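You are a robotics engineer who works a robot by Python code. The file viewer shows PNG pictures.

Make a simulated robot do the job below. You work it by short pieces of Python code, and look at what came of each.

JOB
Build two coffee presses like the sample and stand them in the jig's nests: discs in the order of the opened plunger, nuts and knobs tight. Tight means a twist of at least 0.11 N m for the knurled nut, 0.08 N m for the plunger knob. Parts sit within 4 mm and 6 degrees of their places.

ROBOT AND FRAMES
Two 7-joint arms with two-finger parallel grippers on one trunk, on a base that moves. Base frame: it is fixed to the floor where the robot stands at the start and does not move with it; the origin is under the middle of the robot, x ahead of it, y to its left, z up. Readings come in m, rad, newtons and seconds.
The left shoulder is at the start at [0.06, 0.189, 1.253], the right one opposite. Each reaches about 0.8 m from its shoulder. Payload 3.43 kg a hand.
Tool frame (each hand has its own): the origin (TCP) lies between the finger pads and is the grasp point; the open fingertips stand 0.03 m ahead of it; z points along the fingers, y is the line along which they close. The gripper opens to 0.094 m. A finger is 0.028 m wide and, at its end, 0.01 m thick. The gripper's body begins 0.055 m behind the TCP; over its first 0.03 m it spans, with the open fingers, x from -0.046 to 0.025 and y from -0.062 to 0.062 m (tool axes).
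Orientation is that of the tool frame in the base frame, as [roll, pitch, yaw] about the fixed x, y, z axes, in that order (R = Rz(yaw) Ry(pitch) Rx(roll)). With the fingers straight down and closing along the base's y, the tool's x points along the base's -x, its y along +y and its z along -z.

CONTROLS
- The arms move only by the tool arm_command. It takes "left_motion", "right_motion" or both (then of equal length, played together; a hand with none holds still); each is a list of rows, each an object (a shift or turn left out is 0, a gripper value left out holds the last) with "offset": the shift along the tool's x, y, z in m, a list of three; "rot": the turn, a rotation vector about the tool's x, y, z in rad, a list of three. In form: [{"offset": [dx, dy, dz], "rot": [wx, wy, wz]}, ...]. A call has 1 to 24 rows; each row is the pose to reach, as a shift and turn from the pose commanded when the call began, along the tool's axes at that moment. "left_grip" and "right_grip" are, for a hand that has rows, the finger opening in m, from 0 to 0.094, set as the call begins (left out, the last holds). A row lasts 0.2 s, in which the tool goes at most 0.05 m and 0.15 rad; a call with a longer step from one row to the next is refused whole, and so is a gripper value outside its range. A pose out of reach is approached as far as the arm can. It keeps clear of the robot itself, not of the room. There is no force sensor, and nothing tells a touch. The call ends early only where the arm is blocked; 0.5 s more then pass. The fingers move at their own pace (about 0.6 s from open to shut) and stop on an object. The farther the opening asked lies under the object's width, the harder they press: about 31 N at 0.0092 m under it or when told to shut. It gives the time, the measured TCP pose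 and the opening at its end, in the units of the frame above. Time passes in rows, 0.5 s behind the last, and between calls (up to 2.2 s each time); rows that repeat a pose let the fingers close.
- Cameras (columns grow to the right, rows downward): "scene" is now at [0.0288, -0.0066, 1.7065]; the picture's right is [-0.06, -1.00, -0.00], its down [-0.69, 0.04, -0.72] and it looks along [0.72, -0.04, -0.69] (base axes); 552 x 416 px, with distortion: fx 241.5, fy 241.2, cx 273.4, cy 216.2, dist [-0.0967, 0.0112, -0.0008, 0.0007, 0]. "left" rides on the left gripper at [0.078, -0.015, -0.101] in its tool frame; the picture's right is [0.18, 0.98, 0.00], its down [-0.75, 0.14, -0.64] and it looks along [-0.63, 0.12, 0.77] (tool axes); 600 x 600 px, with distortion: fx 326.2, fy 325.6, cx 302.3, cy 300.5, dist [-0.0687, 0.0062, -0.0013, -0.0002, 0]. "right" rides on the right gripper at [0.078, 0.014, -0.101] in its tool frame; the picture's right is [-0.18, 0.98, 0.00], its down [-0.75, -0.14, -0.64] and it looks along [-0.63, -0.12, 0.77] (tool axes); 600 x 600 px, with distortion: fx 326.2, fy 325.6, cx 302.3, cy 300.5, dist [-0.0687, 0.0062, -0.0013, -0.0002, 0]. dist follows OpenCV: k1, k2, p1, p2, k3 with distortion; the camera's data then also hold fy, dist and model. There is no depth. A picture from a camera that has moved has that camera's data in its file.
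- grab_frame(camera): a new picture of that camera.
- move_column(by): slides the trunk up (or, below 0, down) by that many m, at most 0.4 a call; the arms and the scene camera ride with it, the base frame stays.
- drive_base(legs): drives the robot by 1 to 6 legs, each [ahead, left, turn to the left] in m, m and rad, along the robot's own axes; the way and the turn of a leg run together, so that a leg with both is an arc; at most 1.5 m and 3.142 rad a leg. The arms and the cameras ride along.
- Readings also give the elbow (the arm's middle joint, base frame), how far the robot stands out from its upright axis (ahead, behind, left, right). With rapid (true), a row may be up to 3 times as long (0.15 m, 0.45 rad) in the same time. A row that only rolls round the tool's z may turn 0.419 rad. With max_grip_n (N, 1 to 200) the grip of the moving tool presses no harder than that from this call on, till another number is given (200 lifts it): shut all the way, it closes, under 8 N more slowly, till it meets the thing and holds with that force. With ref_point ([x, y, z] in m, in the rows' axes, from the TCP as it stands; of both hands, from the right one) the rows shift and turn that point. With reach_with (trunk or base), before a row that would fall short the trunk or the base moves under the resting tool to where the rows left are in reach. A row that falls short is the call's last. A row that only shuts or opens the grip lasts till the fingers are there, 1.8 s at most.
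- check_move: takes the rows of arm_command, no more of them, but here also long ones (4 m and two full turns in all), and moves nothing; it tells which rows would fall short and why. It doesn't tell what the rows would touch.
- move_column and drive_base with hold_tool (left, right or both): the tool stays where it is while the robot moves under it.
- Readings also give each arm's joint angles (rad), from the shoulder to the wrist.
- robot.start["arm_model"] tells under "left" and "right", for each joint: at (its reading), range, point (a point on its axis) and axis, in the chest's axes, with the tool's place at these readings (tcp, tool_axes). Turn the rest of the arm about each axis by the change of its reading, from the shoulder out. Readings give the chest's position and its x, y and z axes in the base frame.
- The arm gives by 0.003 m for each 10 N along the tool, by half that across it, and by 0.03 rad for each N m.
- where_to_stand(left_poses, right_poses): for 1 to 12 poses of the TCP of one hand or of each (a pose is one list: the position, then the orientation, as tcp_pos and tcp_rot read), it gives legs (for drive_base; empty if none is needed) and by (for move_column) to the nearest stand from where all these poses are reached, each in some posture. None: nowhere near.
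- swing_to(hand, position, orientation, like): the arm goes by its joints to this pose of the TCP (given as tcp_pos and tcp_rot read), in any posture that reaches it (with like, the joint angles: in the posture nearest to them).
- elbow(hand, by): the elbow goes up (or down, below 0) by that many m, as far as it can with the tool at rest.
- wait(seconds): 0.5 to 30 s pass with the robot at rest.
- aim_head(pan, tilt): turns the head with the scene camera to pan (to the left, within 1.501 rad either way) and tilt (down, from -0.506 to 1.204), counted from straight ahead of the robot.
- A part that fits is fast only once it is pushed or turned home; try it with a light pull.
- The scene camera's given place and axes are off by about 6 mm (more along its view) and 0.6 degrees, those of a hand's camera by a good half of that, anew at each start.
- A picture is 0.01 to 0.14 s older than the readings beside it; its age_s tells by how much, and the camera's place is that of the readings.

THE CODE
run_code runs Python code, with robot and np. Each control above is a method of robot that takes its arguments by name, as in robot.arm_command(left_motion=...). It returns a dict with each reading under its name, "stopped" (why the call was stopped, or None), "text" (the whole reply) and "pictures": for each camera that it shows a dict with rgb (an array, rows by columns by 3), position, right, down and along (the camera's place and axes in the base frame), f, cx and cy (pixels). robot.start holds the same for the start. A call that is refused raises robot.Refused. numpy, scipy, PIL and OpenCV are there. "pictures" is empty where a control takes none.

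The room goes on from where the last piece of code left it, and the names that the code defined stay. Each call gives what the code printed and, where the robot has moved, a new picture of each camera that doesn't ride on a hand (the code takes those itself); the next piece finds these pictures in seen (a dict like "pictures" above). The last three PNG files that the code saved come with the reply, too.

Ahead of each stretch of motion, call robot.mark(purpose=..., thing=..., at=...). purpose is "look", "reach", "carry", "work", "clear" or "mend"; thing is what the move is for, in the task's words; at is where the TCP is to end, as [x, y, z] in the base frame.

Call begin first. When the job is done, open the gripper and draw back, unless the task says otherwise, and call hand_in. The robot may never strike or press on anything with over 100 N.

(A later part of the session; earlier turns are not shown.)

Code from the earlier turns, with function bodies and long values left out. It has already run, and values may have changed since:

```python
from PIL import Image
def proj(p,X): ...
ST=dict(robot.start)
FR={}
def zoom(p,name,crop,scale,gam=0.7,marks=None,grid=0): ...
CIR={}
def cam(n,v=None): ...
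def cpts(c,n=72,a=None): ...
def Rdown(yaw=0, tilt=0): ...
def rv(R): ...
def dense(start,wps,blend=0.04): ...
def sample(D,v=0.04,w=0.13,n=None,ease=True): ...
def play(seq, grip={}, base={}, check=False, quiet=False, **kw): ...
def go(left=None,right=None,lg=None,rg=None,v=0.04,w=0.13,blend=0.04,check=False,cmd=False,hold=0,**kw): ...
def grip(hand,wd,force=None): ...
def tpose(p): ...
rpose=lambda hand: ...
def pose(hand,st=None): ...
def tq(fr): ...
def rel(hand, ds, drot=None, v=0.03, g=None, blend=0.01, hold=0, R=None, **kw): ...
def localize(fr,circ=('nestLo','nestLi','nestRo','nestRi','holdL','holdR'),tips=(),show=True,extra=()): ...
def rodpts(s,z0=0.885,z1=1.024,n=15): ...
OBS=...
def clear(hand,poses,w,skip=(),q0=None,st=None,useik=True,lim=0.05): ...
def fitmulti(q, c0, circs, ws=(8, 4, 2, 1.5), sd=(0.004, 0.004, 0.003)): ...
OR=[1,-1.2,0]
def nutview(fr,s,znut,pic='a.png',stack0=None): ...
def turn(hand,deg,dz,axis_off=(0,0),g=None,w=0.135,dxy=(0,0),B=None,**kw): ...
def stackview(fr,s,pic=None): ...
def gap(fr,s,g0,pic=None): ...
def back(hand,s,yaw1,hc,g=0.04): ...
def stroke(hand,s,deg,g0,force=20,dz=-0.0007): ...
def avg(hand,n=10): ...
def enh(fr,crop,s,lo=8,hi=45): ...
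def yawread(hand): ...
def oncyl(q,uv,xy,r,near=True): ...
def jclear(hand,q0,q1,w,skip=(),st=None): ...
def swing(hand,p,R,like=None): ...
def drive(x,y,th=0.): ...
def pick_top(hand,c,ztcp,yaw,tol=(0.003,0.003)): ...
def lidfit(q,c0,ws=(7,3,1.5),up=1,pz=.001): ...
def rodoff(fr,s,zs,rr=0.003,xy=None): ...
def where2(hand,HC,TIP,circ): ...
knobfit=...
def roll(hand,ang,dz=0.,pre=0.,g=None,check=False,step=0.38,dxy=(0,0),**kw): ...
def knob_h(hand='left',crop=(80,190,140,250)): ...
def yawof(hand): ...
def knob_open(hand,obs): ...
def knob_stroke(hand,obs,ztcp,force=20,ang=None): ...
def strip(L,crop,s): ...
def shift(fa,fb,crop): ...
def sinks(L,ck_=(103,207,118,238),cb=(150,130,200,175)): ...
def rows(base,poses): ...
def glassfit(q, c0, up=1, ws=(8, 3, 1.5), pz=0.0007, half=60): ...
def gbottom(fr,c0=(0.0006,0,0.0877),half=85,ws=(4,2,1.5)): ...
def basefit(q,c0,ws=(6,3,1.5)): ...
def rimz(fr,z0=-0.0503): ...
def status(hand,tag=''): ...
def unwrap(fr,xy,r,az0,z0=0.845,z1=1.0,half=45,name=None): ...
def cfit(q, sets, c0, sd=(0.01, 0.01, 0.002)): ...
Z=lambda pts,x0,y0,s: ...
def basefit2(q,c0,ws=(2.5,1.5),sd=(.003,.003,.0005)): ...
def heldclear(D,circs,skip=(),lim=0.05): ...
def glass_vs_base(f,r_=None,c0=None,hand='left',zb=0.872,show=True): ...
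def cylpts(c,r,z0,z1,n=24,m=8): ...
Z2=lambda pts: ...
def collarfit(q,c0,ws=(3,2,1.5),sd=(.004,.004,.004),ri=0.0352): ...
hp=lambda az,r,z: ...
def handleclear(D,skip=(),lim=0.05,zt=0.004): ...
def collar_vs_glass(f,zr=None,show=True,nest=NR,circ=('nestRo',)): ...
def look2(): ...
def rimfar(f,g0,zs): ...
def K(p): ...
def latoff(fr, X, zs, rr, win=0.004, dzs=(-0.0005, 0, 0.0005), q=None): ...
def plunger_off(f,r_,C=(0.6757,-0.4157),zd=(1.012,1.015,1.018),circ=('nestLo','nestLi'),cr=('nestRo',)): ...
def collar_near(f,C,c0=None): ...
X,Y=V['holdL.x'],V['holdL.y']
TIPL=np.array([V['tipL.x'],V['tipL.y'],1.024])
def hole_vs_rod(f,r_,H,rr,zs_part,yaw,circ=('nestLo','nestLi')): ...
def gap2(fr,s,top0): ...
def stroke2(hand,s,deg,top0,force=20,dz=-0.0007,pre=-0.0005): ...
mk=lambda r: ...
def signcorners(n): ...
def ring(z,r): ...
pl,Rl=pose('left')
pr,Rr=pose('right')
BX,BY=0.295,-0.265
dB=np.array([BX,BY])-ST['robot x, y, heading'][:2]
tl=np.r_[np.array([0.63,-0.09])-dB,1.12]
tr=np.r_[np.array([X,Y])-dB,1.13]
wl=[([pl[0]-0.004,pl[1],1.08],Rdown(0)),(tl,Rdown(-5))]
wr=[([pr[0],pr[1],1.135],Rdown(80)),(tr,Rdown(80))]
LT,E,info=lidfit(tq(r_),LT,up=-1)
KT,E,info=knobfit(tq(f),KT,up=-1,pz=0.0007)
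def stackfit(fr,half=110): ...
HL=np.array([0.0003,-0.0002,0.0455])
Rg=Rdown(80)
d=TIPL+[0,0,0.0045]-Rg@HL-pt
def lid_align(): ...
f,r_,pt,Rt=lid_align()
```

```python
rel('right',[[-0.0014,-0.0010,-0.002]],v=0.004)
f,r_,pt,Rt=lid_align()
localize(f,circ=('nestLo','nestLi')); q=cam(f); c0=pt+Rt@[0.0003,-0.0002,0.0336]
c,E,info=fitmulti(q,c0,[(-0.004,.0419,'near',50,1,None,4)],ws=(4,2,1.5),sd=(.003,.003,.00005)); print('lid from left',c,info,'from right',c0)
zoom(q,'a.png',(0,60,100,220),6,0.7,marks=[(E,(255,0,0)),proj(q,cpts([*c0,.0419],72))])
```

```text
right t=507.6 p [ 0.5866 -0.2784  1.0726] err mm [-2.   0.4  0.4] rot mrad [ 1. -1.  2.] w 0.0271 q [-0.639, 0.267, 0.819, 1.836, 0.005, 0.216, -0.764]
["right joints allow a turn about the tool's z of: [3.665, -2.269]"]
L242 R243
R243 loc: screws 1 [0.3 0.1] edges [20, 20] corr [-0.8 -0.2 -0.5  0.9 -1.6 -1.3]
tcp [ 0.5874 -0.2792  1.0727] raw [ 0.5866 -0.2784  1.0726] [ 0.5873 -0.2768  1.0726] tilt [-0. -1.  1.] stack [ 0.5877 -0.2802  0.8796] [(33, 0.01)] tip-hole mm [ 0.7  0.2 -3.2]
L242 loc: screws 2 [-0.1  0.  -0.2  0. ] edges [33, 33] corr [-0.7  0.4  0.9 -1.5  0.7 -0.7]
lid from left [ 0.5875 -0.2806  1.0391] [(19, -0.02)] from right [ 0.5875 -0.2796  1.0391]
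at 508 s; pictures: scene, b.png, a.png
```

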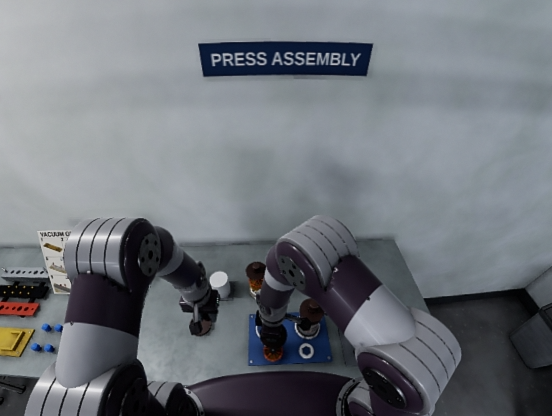

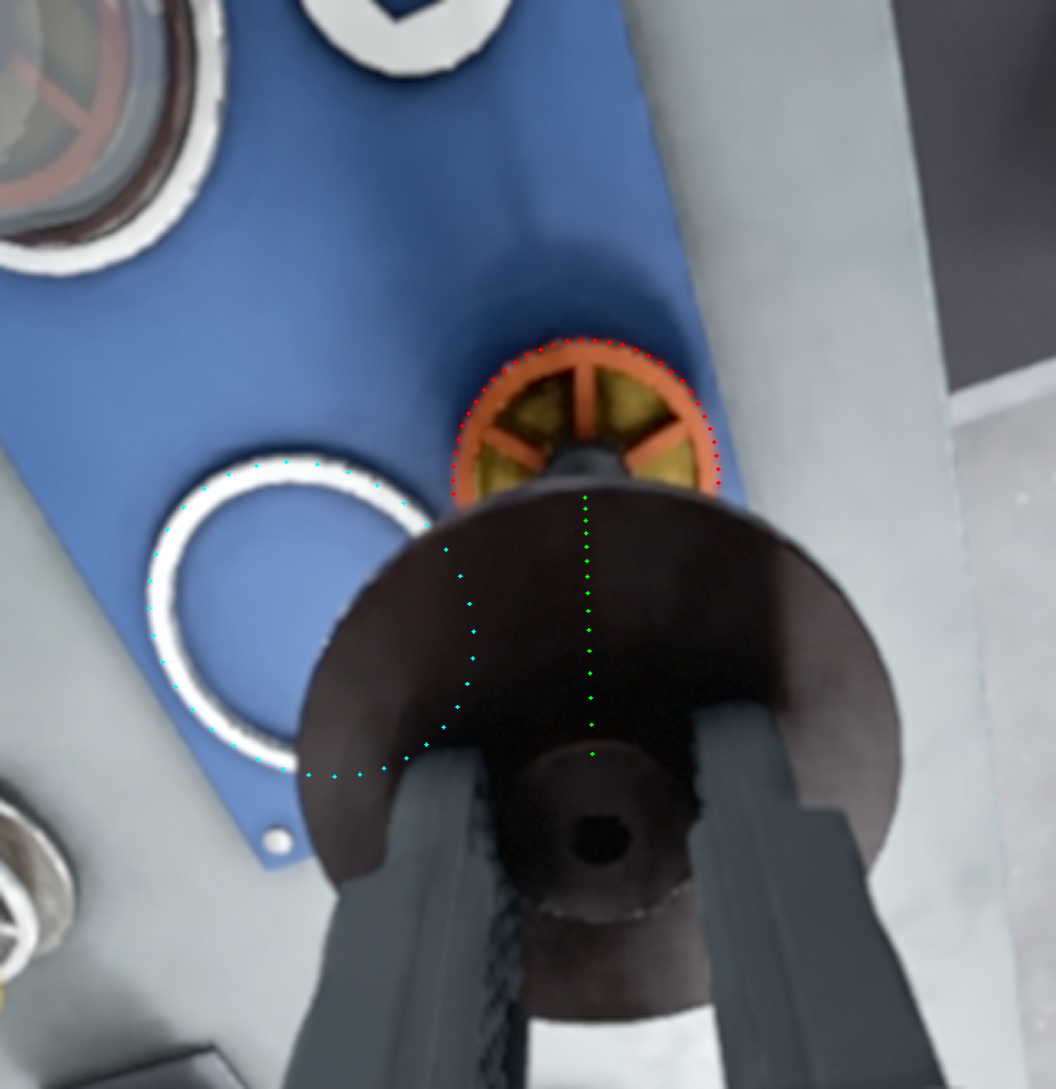

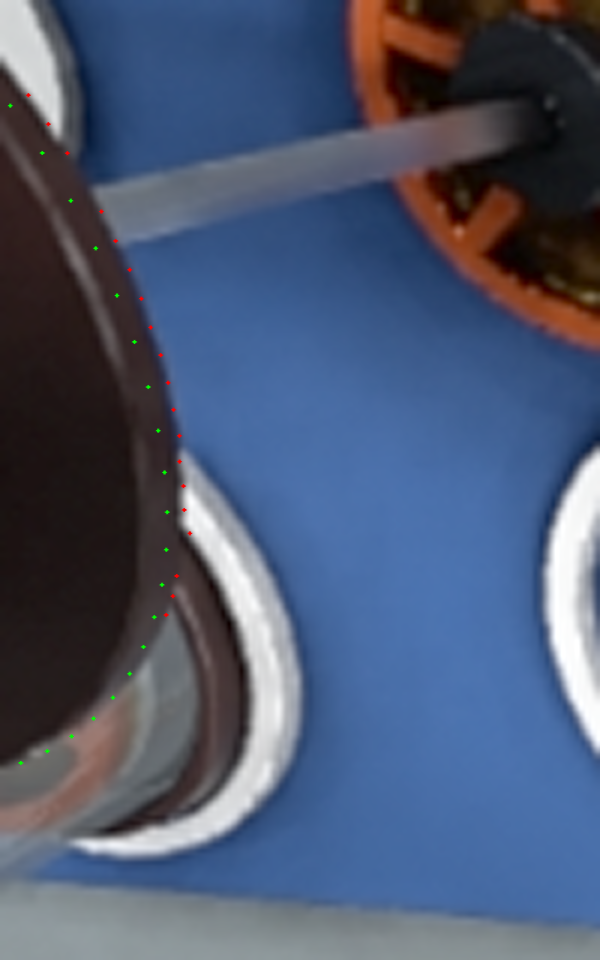

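```python
rel('right',[[0.0004,0.0002,-0.0006],[0.0004,0.0002,-0.010]],v=0.003,blend=0.0005)
f,r_,pt,Rt=lid_align()
LT2,E,info=lidfit(tq(r_),LT,up=-1); print('lid top in tool',LT2,info)
localize(f,circ=('nestLo','nestLi')); latoff(f,TIPL,(0.91,0.93,0.95,0.97),0.0029,win=0.002)
```

```text
right t=509.0 p [ 0.5887 -0.2789  1.0615] err mm [ 1.7 -0.7 -1. ] rot mrad [ 1.  1. -1.] w 0.0271 q [-0.635, 0.302, 0.831, 1.812, 0.007, 0.197, -0.77]
["right joints allow a turn about the tool's z of: [3.665, -2.269]"]
L244 R245
R245 loc: screws 1 [0.3 0.2] edges [20, 19] corr [-0.4 -0.3 -0.5  0.9 -0.3 -1. ]
tcp [ 0.5888 -0.2797  1.0617] raw [ 0.5887 -0.2789  1.0615] [ 0.5895 -0.2776  1.0617] tilt [1. 1. 1.] stack [ 0.5879 -0.2801  0.8796] [(33, -0.03)] tip-hole mm [-0.7  0.6  7.8]
lid top in tool [ 0.0004 -0.0004  0.0255] [(24, -0.16), (21, 0.01), (9, -0.59)]
L244 loc: screws 2 [-0.1 -0.  -0.2  0. ] edges [33, 33] corr [-0.8  0.4  1.  -1.5  0.9 -0.9]
L244 n [0.97 0.23] z,off,r: [[0.91, -0.1, 3.0], [0.93, -0.05, 2.95], [0.95, -0.15, 2.85], [0.97, -0.15, 2.85]]
at 509 s; pictures: scene, b.png, a.png
```

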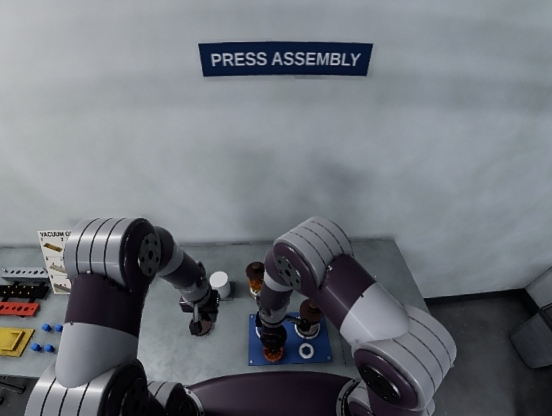

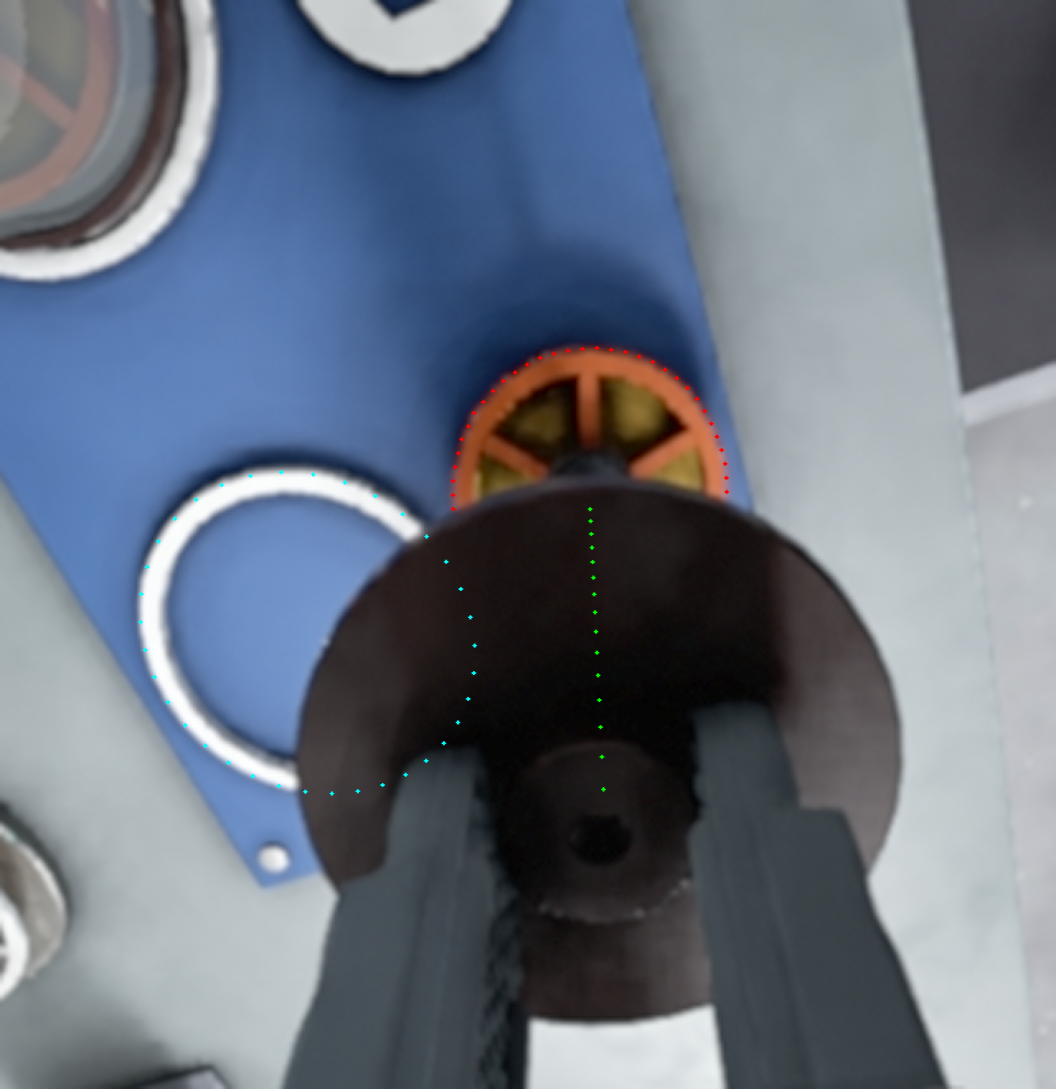

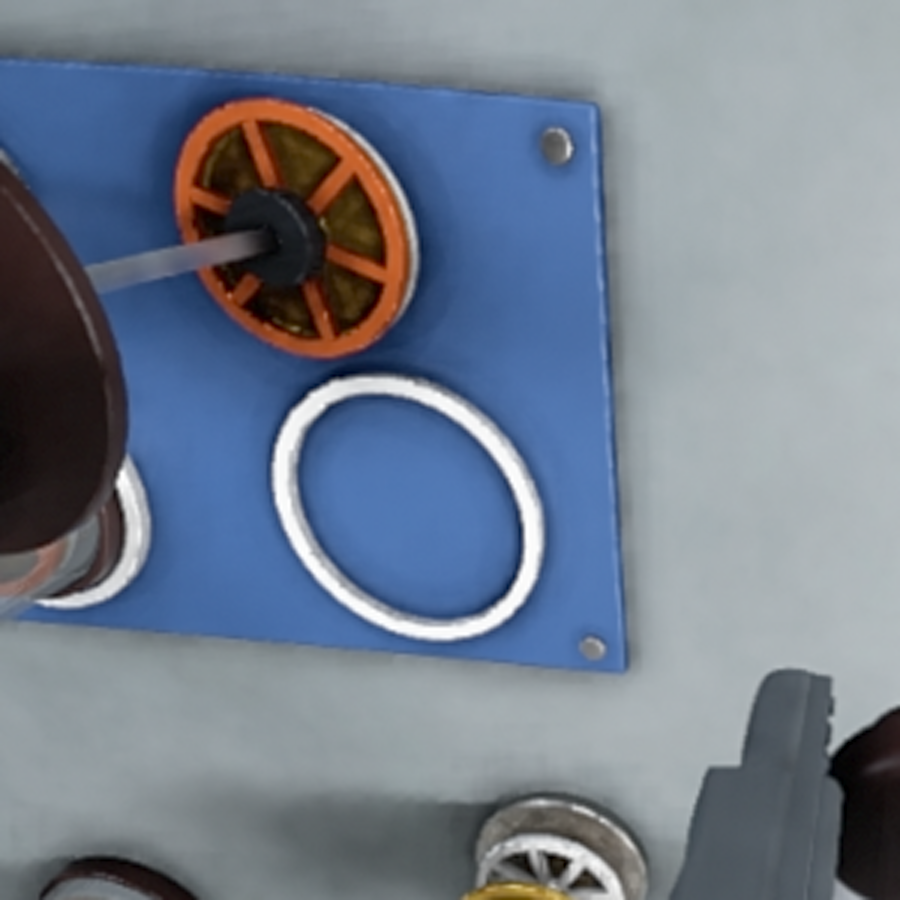

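```python
rel('right',[[-0.0005,0.0004,-0.0837]],v=0.015)
print(ST['right_joint angles'])
robot.mark(purpose='clear',thing='lid on the second rod',at=[X,Y,0.978])
grip('right',0.05)
f,r_=look2(); zoom(FR[r_],'b.png',(130,0,450,380),3,0.7); zoom(FR[f],'a.png',(0,0,300,300),3,0.7)
OBS['lidL']=cylpts((X,Y),0.0419,0.89,0.907,m=3)
pr=pose('right')[0]; pl=pose('left')[0]
wr=[([pr[0],pr[1],1.085],Rdown(80)),([0.585,-0.42,1.125],Rdown(82,10)),([0.60,-0.60,1.12],Rdown(86,32))]
wl=[([pl[0],pl[1]-0.01,1.12],Rdown(-5)),([0.61,-0.17,1.115],Rdown(0)),([X,Y,1.09],Rdown(0))]
Dr=dense(pose('right'),wr,[0.02,0.05]); Dl=dense(pose('left'),wl,0.03); n=len(sample(Dr)); Sr=sample(Dr); Sl=sample(Dl,n=n)
clear('right',Sr,0.06); clear('left',Sl,0.03); print([round(float(np.linalg.norm((a[0]-b[0])[:2])),2) for a,b in zip(Sl,Sr)])
```

```text
right t=510.9 p [ 0.5879 -0.2788  0.9798] err mm [-0.3 -0.3  1.9] rot mrad [-0. -3. -0.] w 0.0271 q [-0.637, 0.517, 0.96, 1.599, 0.017, 0.065, -0.778]
["right joints allow a turn about the tool's z of: [6.283, -5.061]"]
[-0.637, 0.517, 0.96, 1.599, 0.017, 0.065, -0.778]
right grip -> 0.0498 p [ 0.5883 -0.2781  0.9796] None
L246 R247
{'rodL': (0.027, 'finger', 1)} ik err 0.0000
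 q min [-0.63 -0.09  0.67  1.66  0.02  0.09 -2.76] max [ 0.82  0.46  0.93  2.05  0.69  0.88 -0.79] end [ 0.82  0.39  0.67  1.68  0.53  0.88 -2.76]
{'rodL': (0.038, 'finger', 11)} ik err 0.0000
 q min [-0.72  0.08  0.52  1.95 -0.01  0.24  0.02] max [-0.09  0.41  0.77  2.07 -0.    0.32  0.73] end [-0.72  0.41  0.52  1.95 -0.    0.26  0.73]
[0.18, 0.17, 0.15, 0.17, 0.19, 0.21, 0.23, 0.25, 0.27, 0.3, 0.31, 0.32]
at 511 s; pictures: scene, b.png, a.png
```

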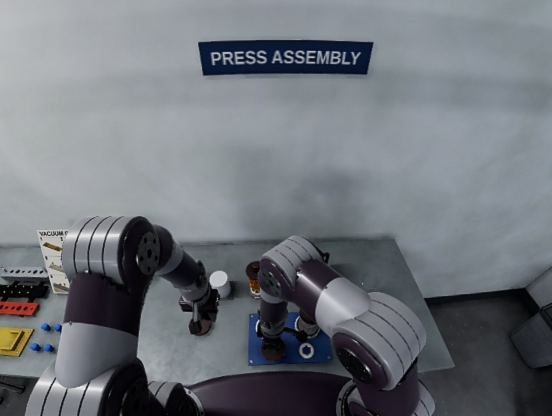

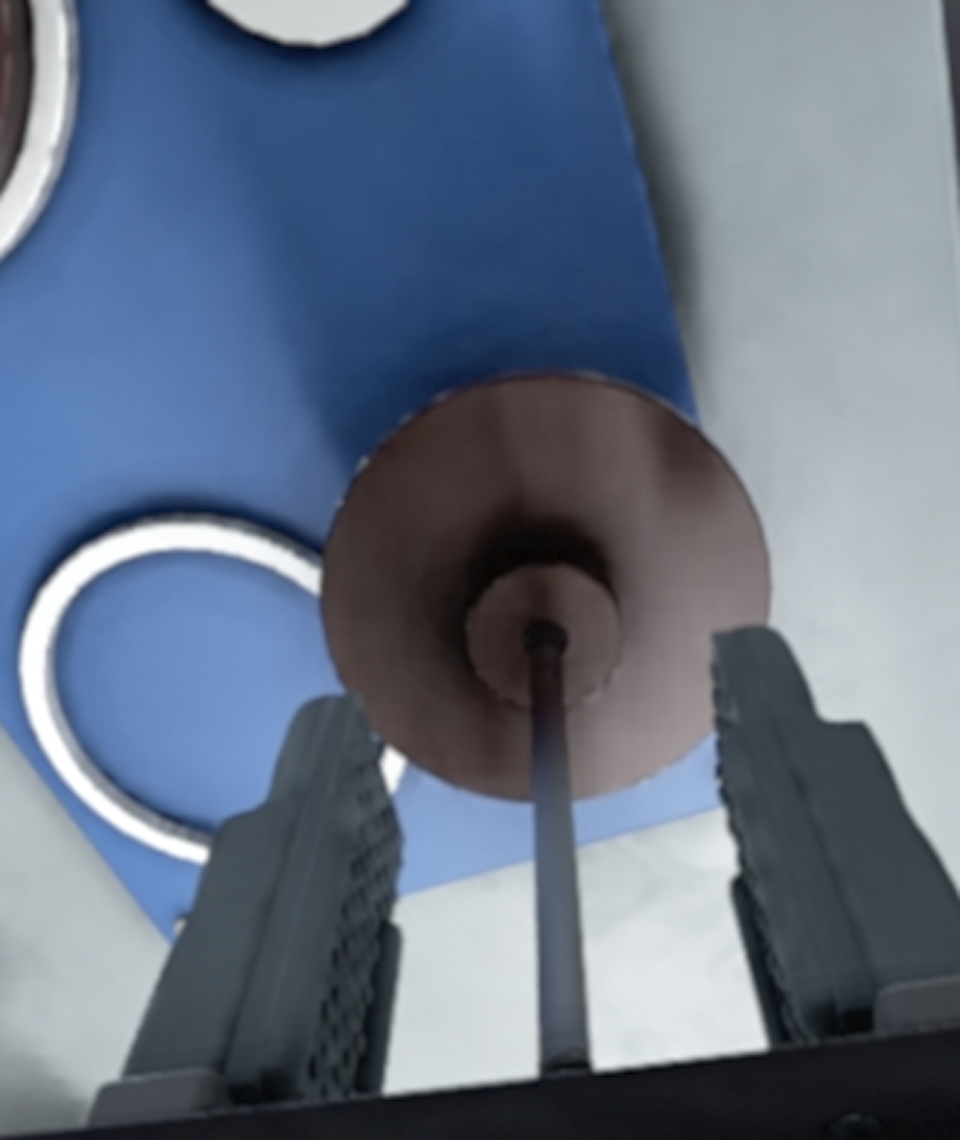

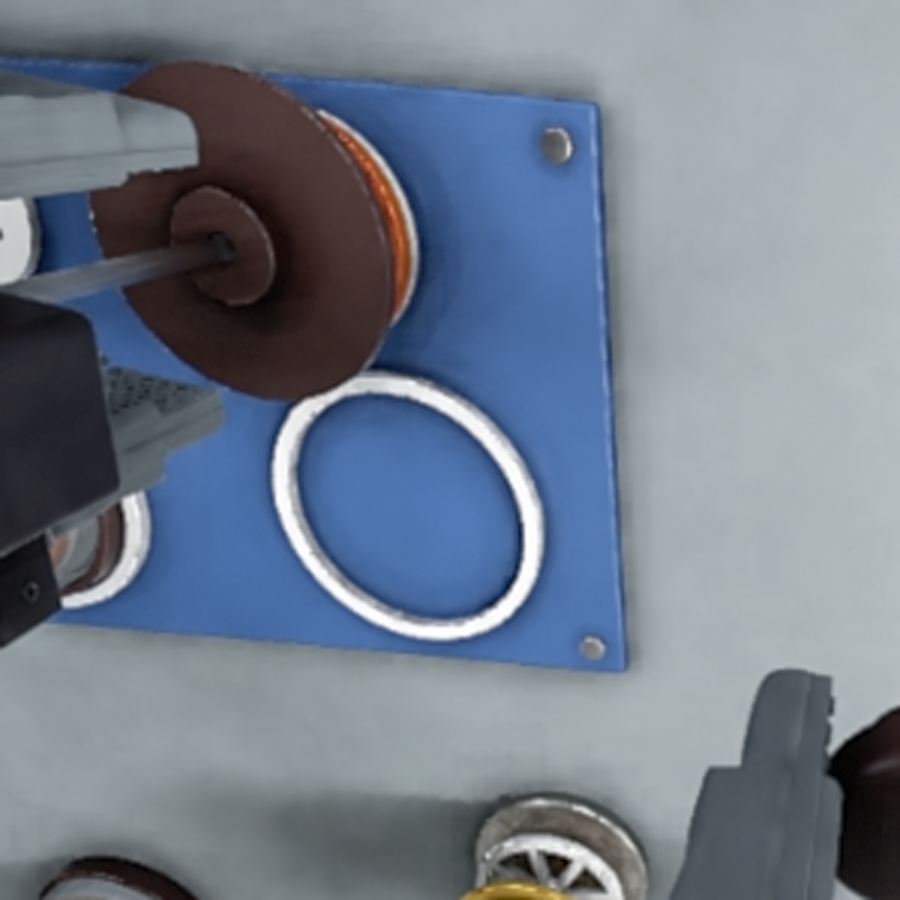

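```python
wr=[([pr[0],pr[1],1.085],Rdown(80)),([0.585,-0.42,1.125],Rdown(82,10)),([0.60,-0.575,1.12],Rdown(86,31))]
Sr=sample(dense(pose('right'),wr,[0.02,0.05])); n=len(Sr)
Sl=[pose('left')]*3+sample(dense(pose('left'),wl[1:],0.04),n=n-3)
clear('right',Sr,0.08); print([round(float(np.linalg.norm((a[0]-b[0])[:2])),2) for a,b in zip(Sl,Sr)])
r=play({'left':Sl,'right':Sr},check=True)
if 'short' not in r['text']:
    robot.mark(purpose='carry',thing='plunger knob onto the second rod',at=[X,Y,1.058])
    play({'left':Sl,'right':Sr},{'right':0.08})
    f,r_=look2(); HK=np.array([-0.0005,-0.0003,0.0393])
    pt,Rt=hole_vs_rod(f,r_,HK,0.007,None,0)
    zoom(FR[f],'a.png',(200,90,420,330),4,0.6,marks=[proj(cam(f),rodpts('L'))]); zoom(FR[r_],'b.png',(250,150,420,370),5,0.6,grid=20)
```

```text
{'rodL': (0.031, 'body', 0), 'pressR': (0.044, 'finger', 5)} ik err 0.0000
 q min [-0.63 -0.09  0.75  1.66  0.01  0.09 -2.75] max [ 0.76  0.46  0.93  2.05  0.71  0.83 -0.79] end [ 0.76  0.3   0.75  1.71  0.57  0.83 -2.75]
[0.19, 0.19, 0.2, 0.21, 0.22, 0.23, 0.24, 0.26, 0.27, 0.28, 0.29, 0.3]
check: 12 rows every row is in reach
left t=515.0 p [ 0.59   -0.2803  1.089 ] err mm [ 1.8 -0.7 -1. ] rot mrad [ 3.  2. -2.] w 0.0287 q [-0.712, 0.197, 0.873, 1.719, -0.005, 0.353, 0.712]
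right t=515.0 p [ 0.5997 -0.5738  1.1203] err mm [-0.3  1.2  0.3] rot mrad [-3.  1.  1.] w 0.0796 q [0.752, 0.215, 0.881, 1.646, 0.559, 0.843, -2.726]
["left joints allow a turn about the tool's z of: [3.665, -2.269]", "right joints allow a turn about the tool's z of: [5.76, -0.349]"]
L248 R249
L248 loc: screws 2 [ 0.1 -0.1 -0.  -0.1] edges [7, 19] corr [ 0.1  0.5 -0.7 -0.7 -0.9  1.2]
R249 loc: screws 2 [-0.   0.3 -0.6 -0.7] edges [12, 21] corr [-0.6 -0.3 -1.9  2.1 -0.7  1.7]
tcp [ 0.5901 -0.2804  1.0899] tilt [ 3.  1. -3.] hole [ 0.5906 -0.2806  1.0506] tip-hole mm [ -2.3   1.2 -26.6]
L248 n [-0.22  0.98] z,off,r: [[0.97, -0.1, 2.7], [0.99, -0.3, 2.5], [1.0, -0.4, 2.5], [1.01, -0.6, 2.299]]
  hole lateral in that view mm -1.67
R249 n [-1.    0.02] z,off,r: [[0.99, -0.1, 2.0], [1.0, -0.2, 1.9], [1.01, -0.2, 1.8], [1.018, -0.1, 1.8]]
at 515 s; pictures: scene, a.png, b.png
```

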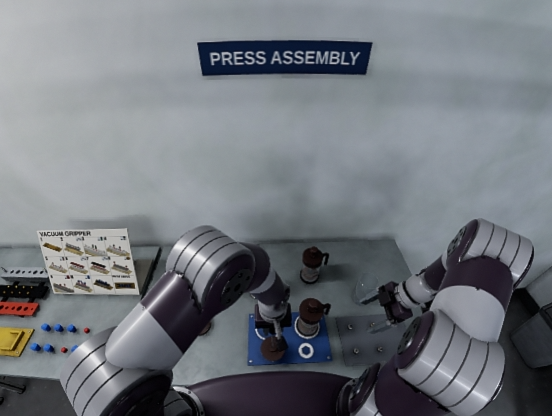

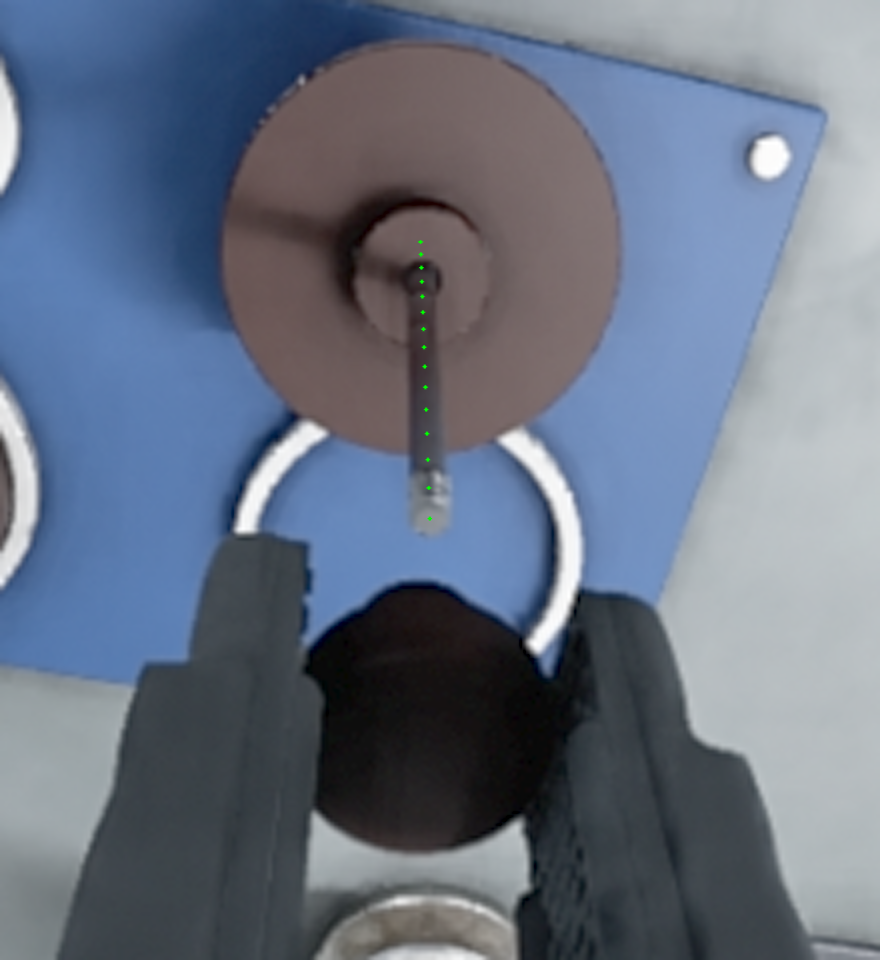

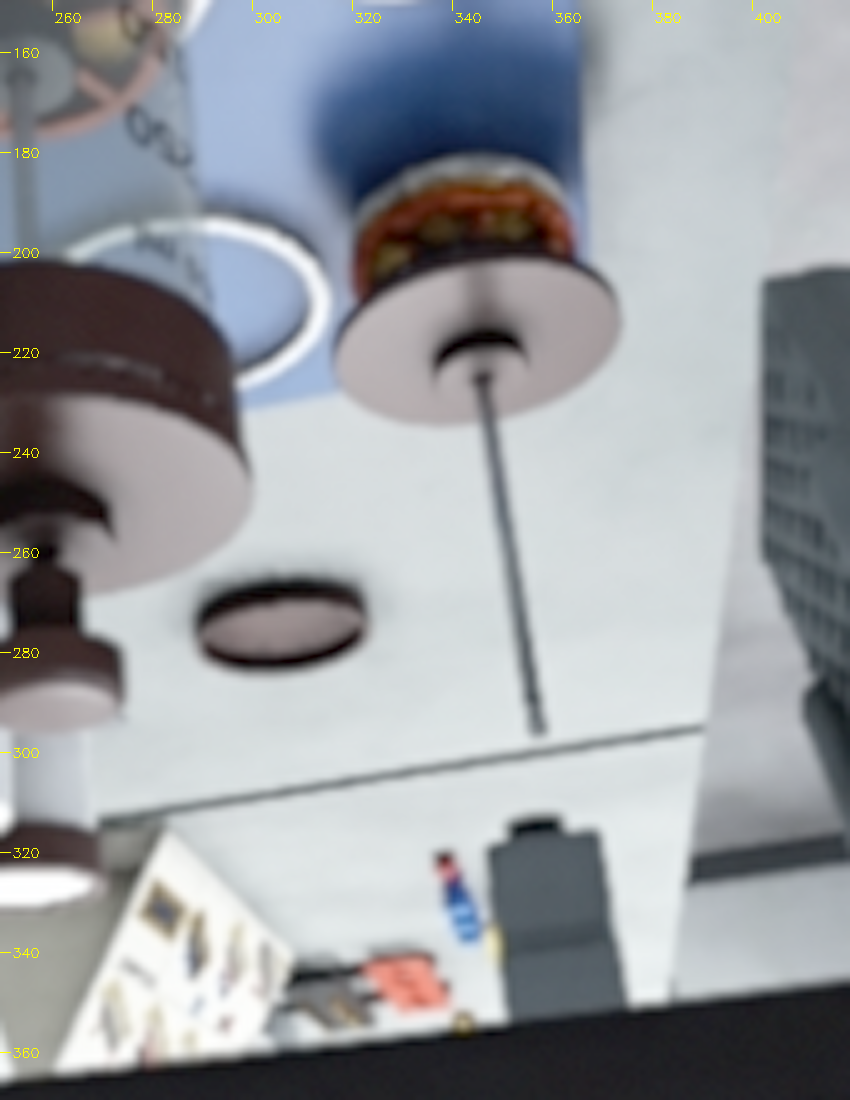

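```python
rel('left',[[-0.0019,0.001,-0.012],[-0.0019,0.001,-0.0225]],drot=[-0.002,0,0],v=0.012)
f,r_=look2(); pt,Rt=hole_vs_rod(f,r_,HK,0.007,None,0)
zb=(pt+Rt@HK)[2]; latoff(r_,TIPL,(zb-0.0005,zb+0.0005,zb+0.0015),0.0075,win=0.003,dzs=(0,))
zoom(FR[f],'a.png',(250,170,370,320),6,0.6,marks=[proj(cam(f),rodpts('L'))]); zoom(FR[r_],'b.png',(330,270,385,325),16,0.6,marks=[proj(cam(r_),rodpts('L',1.0,1.04,9))])
```

```text
left t=516.2 p [ 0.5873 -0.2793  1.0659] err mm [-0.9  0.1 -0.6] rot mrad [ 2. -3. -3.] w 0.0287 q [-0.716, 0.251, 0.904, 1.693, -0.005, 0.293, 0.717]
["left joints allow a turn about the tool's z of: [3.665, -2.269]"]
L250 R251
L250 loc: screws 2 [ 0.1 -0.1 -0.2 -0. ] edges [16] corr [ 0.3  0.6 -1.4  0.4  0.2 -1. ]
R251 loc: screws 2 [-0.1  0.4 -0.6 -0.7] edges [12, 23] corr [-0.6 -0.3 -1.7  2.2 -0.5  2.1]
tcp [ 0.5867 -0.2791  1.0673] tilt [ 3. -1. -4.] hole [ 0.5872 -0.2793  1.028 ] tip-hole mm [ 1.  -0.1 -4. ]
L250 n [-0.19  0.98] z,off,r: [[0.97, 0.0, 2.5], [0.99, 0.05, 2.35], [1.0, 0.2, 2.5], [1.01, -0.1, 2.199]]
  hole lateral in that view mm 0.30
R251 n [-1.    0.01] z,off,r: [[0.99, -0.35, 1.85], [1.0, -0.4, 1.9], [1.01, -0.35, 1.95], [1.018, -0.35, 1.75]]
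R251 n [-1.    0.01] z,off,r: [[1.028, -1.75, 6.95], [1.029, -1.8, 7.2], [1.03, -1.95, 7.75]]
at 516 s; pictures: scene, a.png, b.png
```

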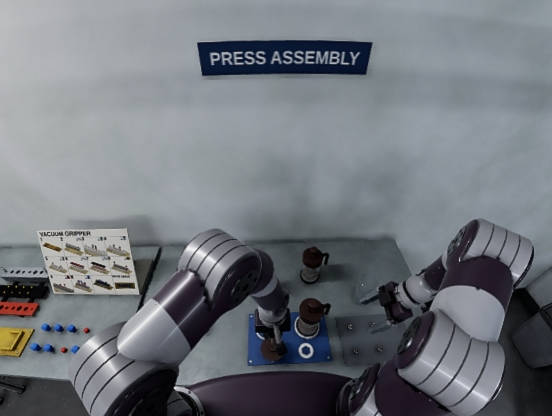

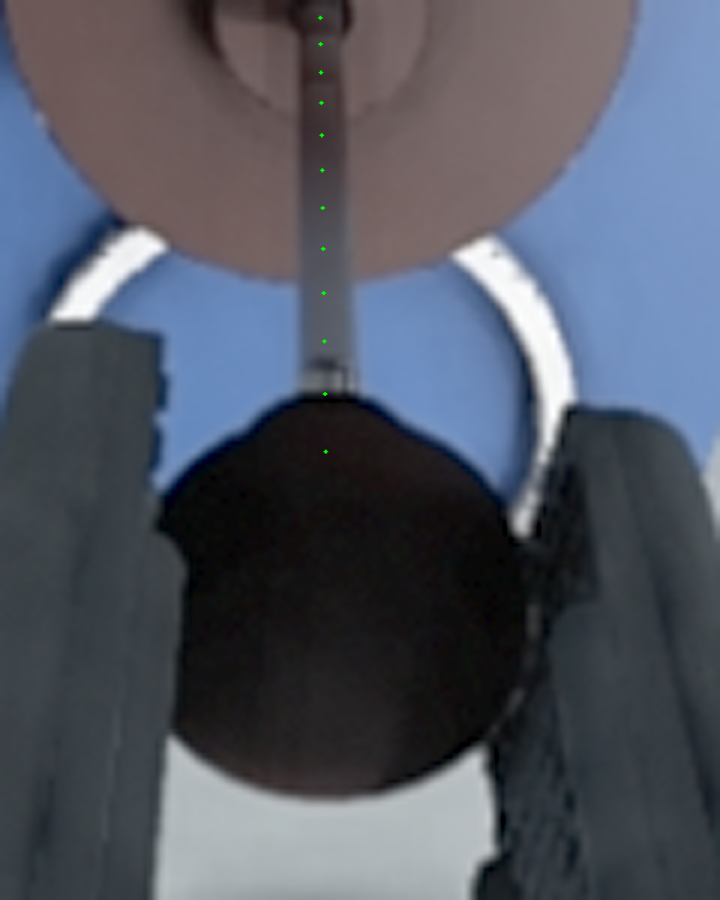

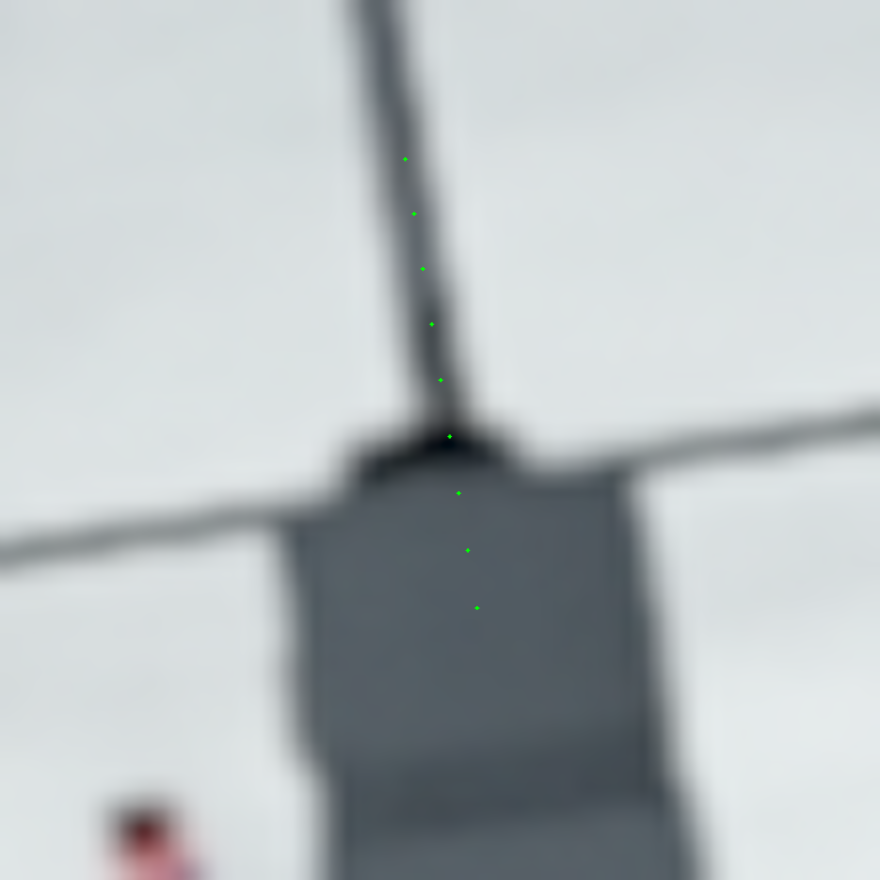

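```python
for fr,zb_ in(('R249',1.0506),('R251',1.028)):
    latoff(fr,TIPL,(1.0,1.01),0.002,win=0.002)
    latoff(fr,[TIPL[0]+0.001,TIPL[1]],zb_+np.array([-0.001,0,0.001]),0.0072,win=0.004,dzs=(0,))
    latoff(fr,[TIPL[0]+0.001,TIPL[1]-0.02],zb_+np.array([0.012,0.016,0.02,0.024]),0.014,win=0.005)
zoom(FR['R249'],'b.png',(330,285,385,340),16,0.6,marks=[proj(cam('R249'),rodpts('L',1.02,1.07,11))])
# stem in the hand's own picture
q=tq('L248'); q['rgb']=FR['L248']['avg']
for z in (0.038,0.0393,0.0405):
    print(z,fitmulti(q,[-0.0005,-0.0003,z],[(0,.0072,'near',40,1,None,4)],ws=(3,2,1.5),sd=(.003,.003,.00002))[::2])
print(knobfit(q,KT,up=-1,pz=0.0007)[::2])
```

```text
R249 n [-1.    0.02] z,off,r: [[1.0, -0.2, 1.9], [1.01, -0.2, 1.8]]
R249 n [-1.    0.02] z,off,r: [[1.05, -3.3, 7.1], [1.051, -3.3, 7.1], [1.052, -3.3, 7.2]]
R249 n [-1.    0.02] z,off,r: [[1.063, -1.9, 13.9], [1.067, -1.95, 14.05], [1.071, -2.35, 14.25], [1.075, -2.3, 14.4]]
R251 n [-1.    0.01] z,off,r: [[1.0, -0.4, 1.9], [1.01, -0.35, 1.95]]
R251 n [-1.    0.02] z,off,r: [[1.027, -0.9, 6.7], [1.028, -0.85, 6.95], [1.029, -0.9, 7.5]]
R251 n [-1.    0.02] z,off,r: [[1.04, 0.8, 13.9], [1.044, 0.85, 13.85], [1.048, 0.65, 14.15], [1.052, 0.35, 14.25]]
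0.038 (array([-0.    , -0.0006,  0.038 ]), [(33, 0.0)])
0.0393 (array([-0.0007, -0.0005,  0.0393]), [(33, 0.0)])
0.0405 (array([-0.0014, -0.0003,  0.0405]), [(33, 0.01)])
(array([-0.0003, -0.0003,  0.0127]), [(23, 0.05), (22, 0.03)])
at 516 s; pictures: b.png
```

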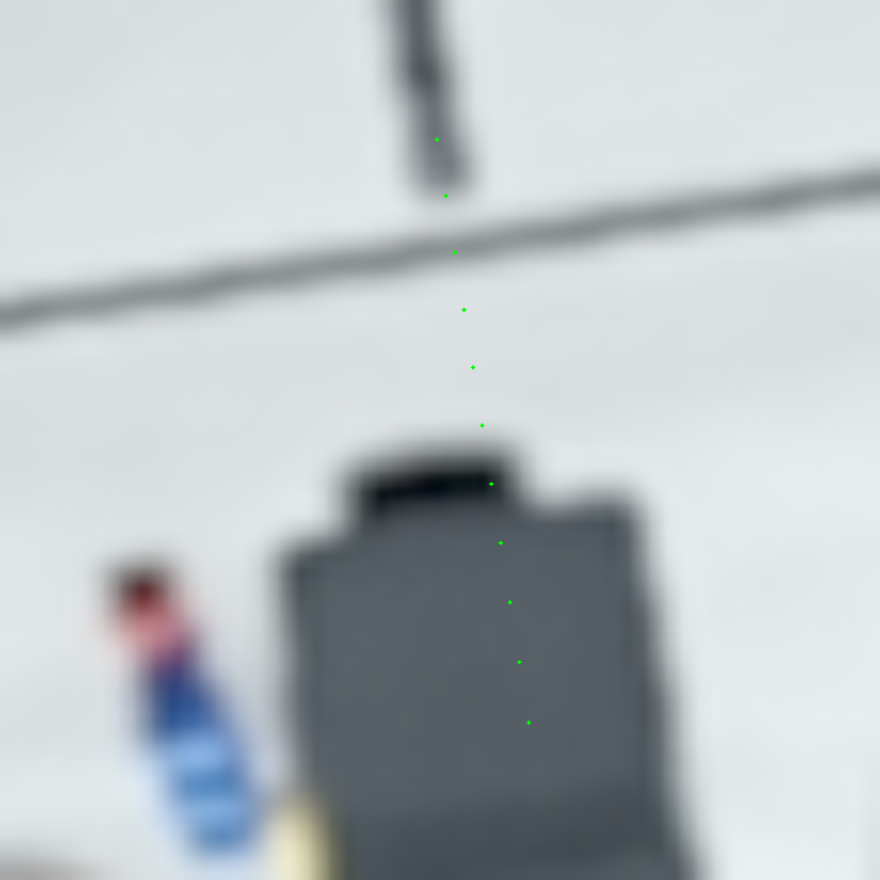

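```python
HK=np.array([-0.0014,-0.0003,0.0405])
rel('left',[[-0.0012,-0.0003,-0.0005]],v=0.004)
f,r_=look2(); pt,Rt=hole_vs_rod(f,r_,HK,0.007,None,0)
latoff(r_,[TIPL[0],TIPL[1]-0.02],1.028+np.array([0.012,0.016,0.02,0.024]),0.014,win=0.005)
zoom(FR[r_],'b.png',(330,270,385,325),16,0.6,marks=[proj(cam(r_),rodpts('L',1.0,1.04,9))])
```

```text
left t=516.7 p [ 0.5858 -0.2798  1.066 ] err mm [-0.3 -0.2  0.5] rot mrad [-0.  1.  1.] w 0.0287 q [-0.717, 0.251, 0.908, 1.695, -0.007, 0.29, 0.719]
["left joints allow a turn about the tool's z of: [3.665, -2.269]"]
L252 R253
L252 loc: screws 2 [ 0.  -0.1 -0.  -0.1] edges [15] corr [ 0.1  0.5 -0.4 -1.3  0.1  0.2]
R253 loc: screws 2 [-0.1  0.3 -0.6 -0.7] edges [12, 23] corr [-0.8 -0.4 -1.7  2.5 -1.4  1.2]
tcp [ 0.586  -0.2796  1.0667] tilt [ 4. -1. -4.] hole [ 0.5875 -0.2798  1.0262] tip-hole mm [ 0.7  0.4 -2.2]
L252 n [-0.2   0.98] z,off,r: [[0.97, -0.35, 2.45], [0.99, -0.2, 2.4], [1.0, 0.1, 2.7], [1.01, -0.05, 2.35]]
  hole lateral in that view mm -0.24
R253 n [-1.    0.01] z,off,r: [[0.99, -0.15, 1.95], [1.0, -0.2, 2.0], [1.01, -0.25, 2.05], [1.018, -0.25, 1.75]]
R253 n [-1.    0.02] z,off,r: [[1.04, 0.75, 13.75], [1.044, 0.8, 14.0], [1.048, 0.3, 14.2], [1.052, 0.3, 14.4]]
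at 517 s; pictures: scene, b.png
```

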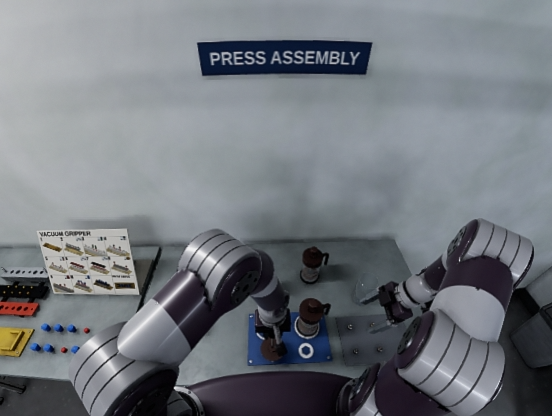

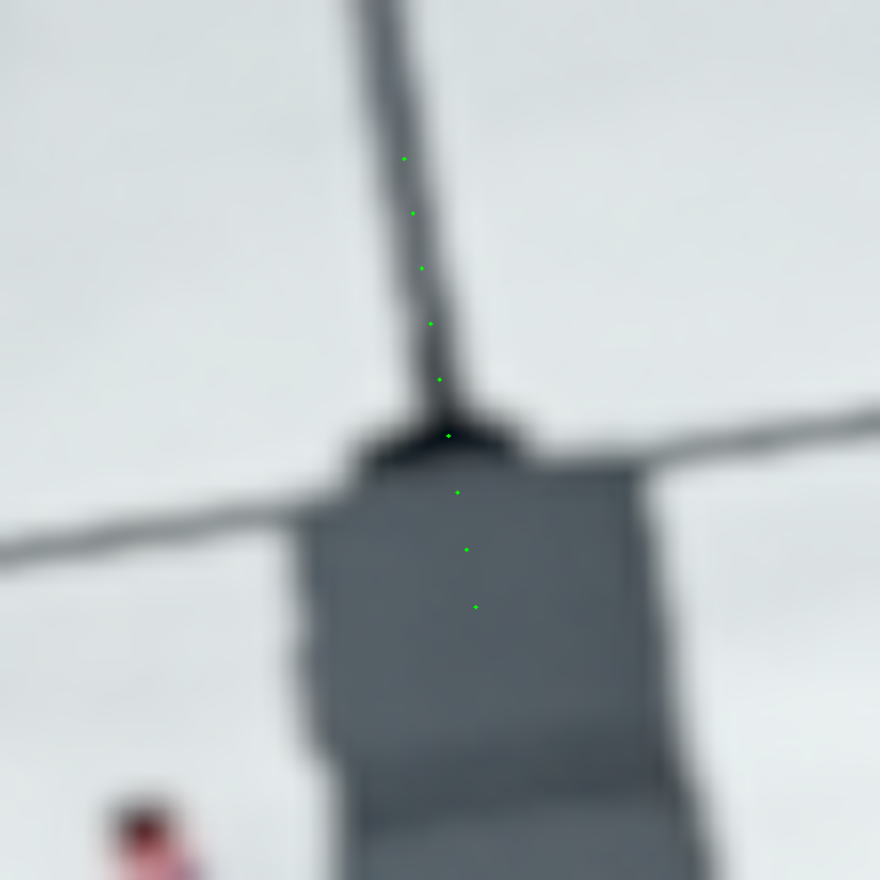

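```python
rel('left',[[-0.0003,0.0001,-0.0003],[-0.0003,0.0001,-0.008]],v=0.003,blend=0.0003)
f,r_=look2(); pt,Rt=hole_vs_rod(f,r_,HK,0.007,None,0); print(rpose('left')[0])
print(knobfit(tq(f),KT,up=-1,pz=0.0007)[::2])
zoom(FR[r_],'b.png',(330,270,385,325),16,0.6,marks=[proj(cam(r_),rodpts('L',1.0,1.04,9))])
```

```text
left t=517.7 p [ 0.5852 -0.2794  1.0592] err mm [-0.3  0.3  1.2] rot mrad [ 1. -0.  0.] w 0.0287 q [-0.719, 0.271, 0.913, 1.682, -0.01, 0.276, 0.726]
["left joints allow a turn about the tool's z of: [3.665, -2.269]"]
L254 R255
L254 loc: screws 2 [ 0.2 -0.1 -0.1 -0. ] edges [12] corr [ 0.1  0.8 -0.9 -1.  -0.3 -0.2]
R255 loc: screws 2 [-0.1  0.4 -0.6 -0.7] edges [12, 22] corr [-0.9 -0.4 -1.6  2.7 -1.4  1.2]
tcp [ 0.5853 -0.2793  1.0605] tilt [ 4. -1. -4.] hole [ 0.5867 -0.2795  1.02  ] tip-hole mm [1.5 0.1 4. ]
L254 n [-0.19  0.98] z,off,r: [[0.97, -0.05, 2.55], [0.99, 0.0, 2.7], [1.0, 0.0, 2.6], [1.01, -0.1, 4.501]]
  hole lateral in that view mm 0.22
R255 n [-1.    0.01] z,off,r: [[0.99, -0.25, 2.05], [1.0, -0.25, 1.85], [1.01, -0.25, 1.75], [1.018, 1.1, 3.7]]
[ 0.5865 -0.2784  1.06  ]
(array([-0.0005, -0.0004,  0.0129]), [(25, 0.04), (23, -0.01)])
at 518 s; pictures: scene, b.png
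```

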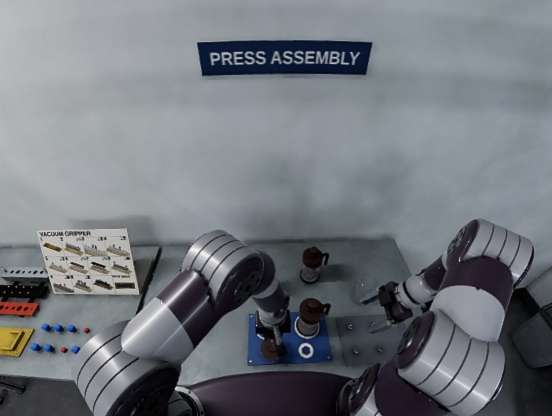

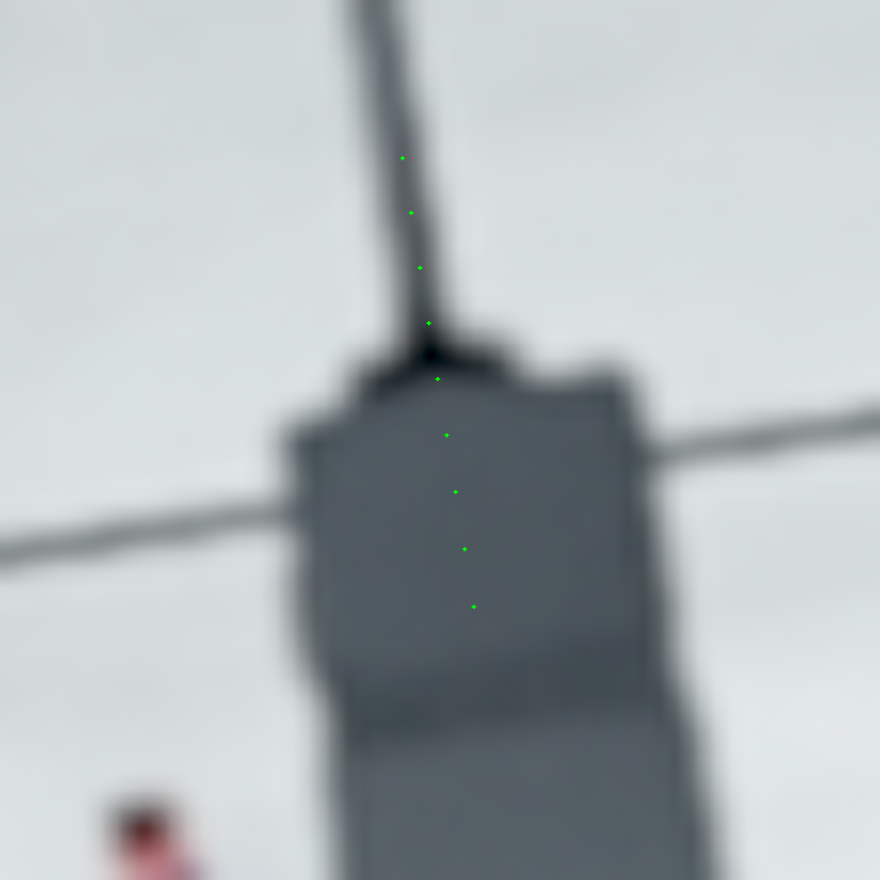

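```python
robot.mark(purpose='work',thing='plunger knob: screw on (second plunger)',at=[X,Y,1.056])
KH=[]
def knob_top(obs='right'):
    r=avg(obs,6); FR[r]['rgb']=FR[r]['avg'].round().astype(np.uint8); KH.append(r)
    ims=[zoom(FR[k],None,(325,270,385,330),6,0.6) for k in KH[-4:]]; Image.fromarray(np.hstack(ims)).save('b.png'); return r
def knob_openL():
    y0=yawof('left'); q0=np.array(ST['left_joint angles']); z0=rpose('left')[0][2]
    grip('left',0.044); print(' spring-back mrad',np.round((yawof('left')-y0)*1e3,1),'dq',np.array(ST['left_joint angles'])-q0,'sink mm %.1f'%((z0-rpose('left')[0][2])*1e3))
    f=avg('left',4); FR[f]['rgb']=FR[f]['avg'].round().astype(np.uint8); kt,E,info=knobfit(tq(f),[0,0,0.013],up=-1,pz=0.002); print(' knob in tool',kt,info,'tcp',rpose('left')[0],pose('left')[0])
    zoom(FR[f],'a.png',(200,120,420,340),3.5,0.6,marks=[(E,(255,0,0))]); knob_top(); return kt
roll('left',2.88+ST['left_joint angles'][6],dz=0.0007,pre=0.0003,dxy=(-0.0012,-0.0003)); assert not ST['stopped']
kt=knob_openL()
```

```text
left roll t=520.3 [ 0.5893 -0.2792  1.0591] w 0.0287 [-0.714, 0.295, 0.881, 1.698, 0.0, 0.267, -2.889] None
left grip -> 0.0445 p [ 0.5877 -0.2806  1.0568] None
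 spring-back mrad [-0.  -1.6 -1.8] dq [ 0.     0.005  0.002 -0.003 -0.002  0.     0.   ] sink mm 1.3
 knob in tool [-0.0003 -0.0008  0.0111] [(30, -0.09), (24, 0.08)] tcp [ 0.589  -0.2797  1.0578] [ 0.5877 -0.2806  1.0568]
at 521 s; pictures: scene, a.png, b.png
```

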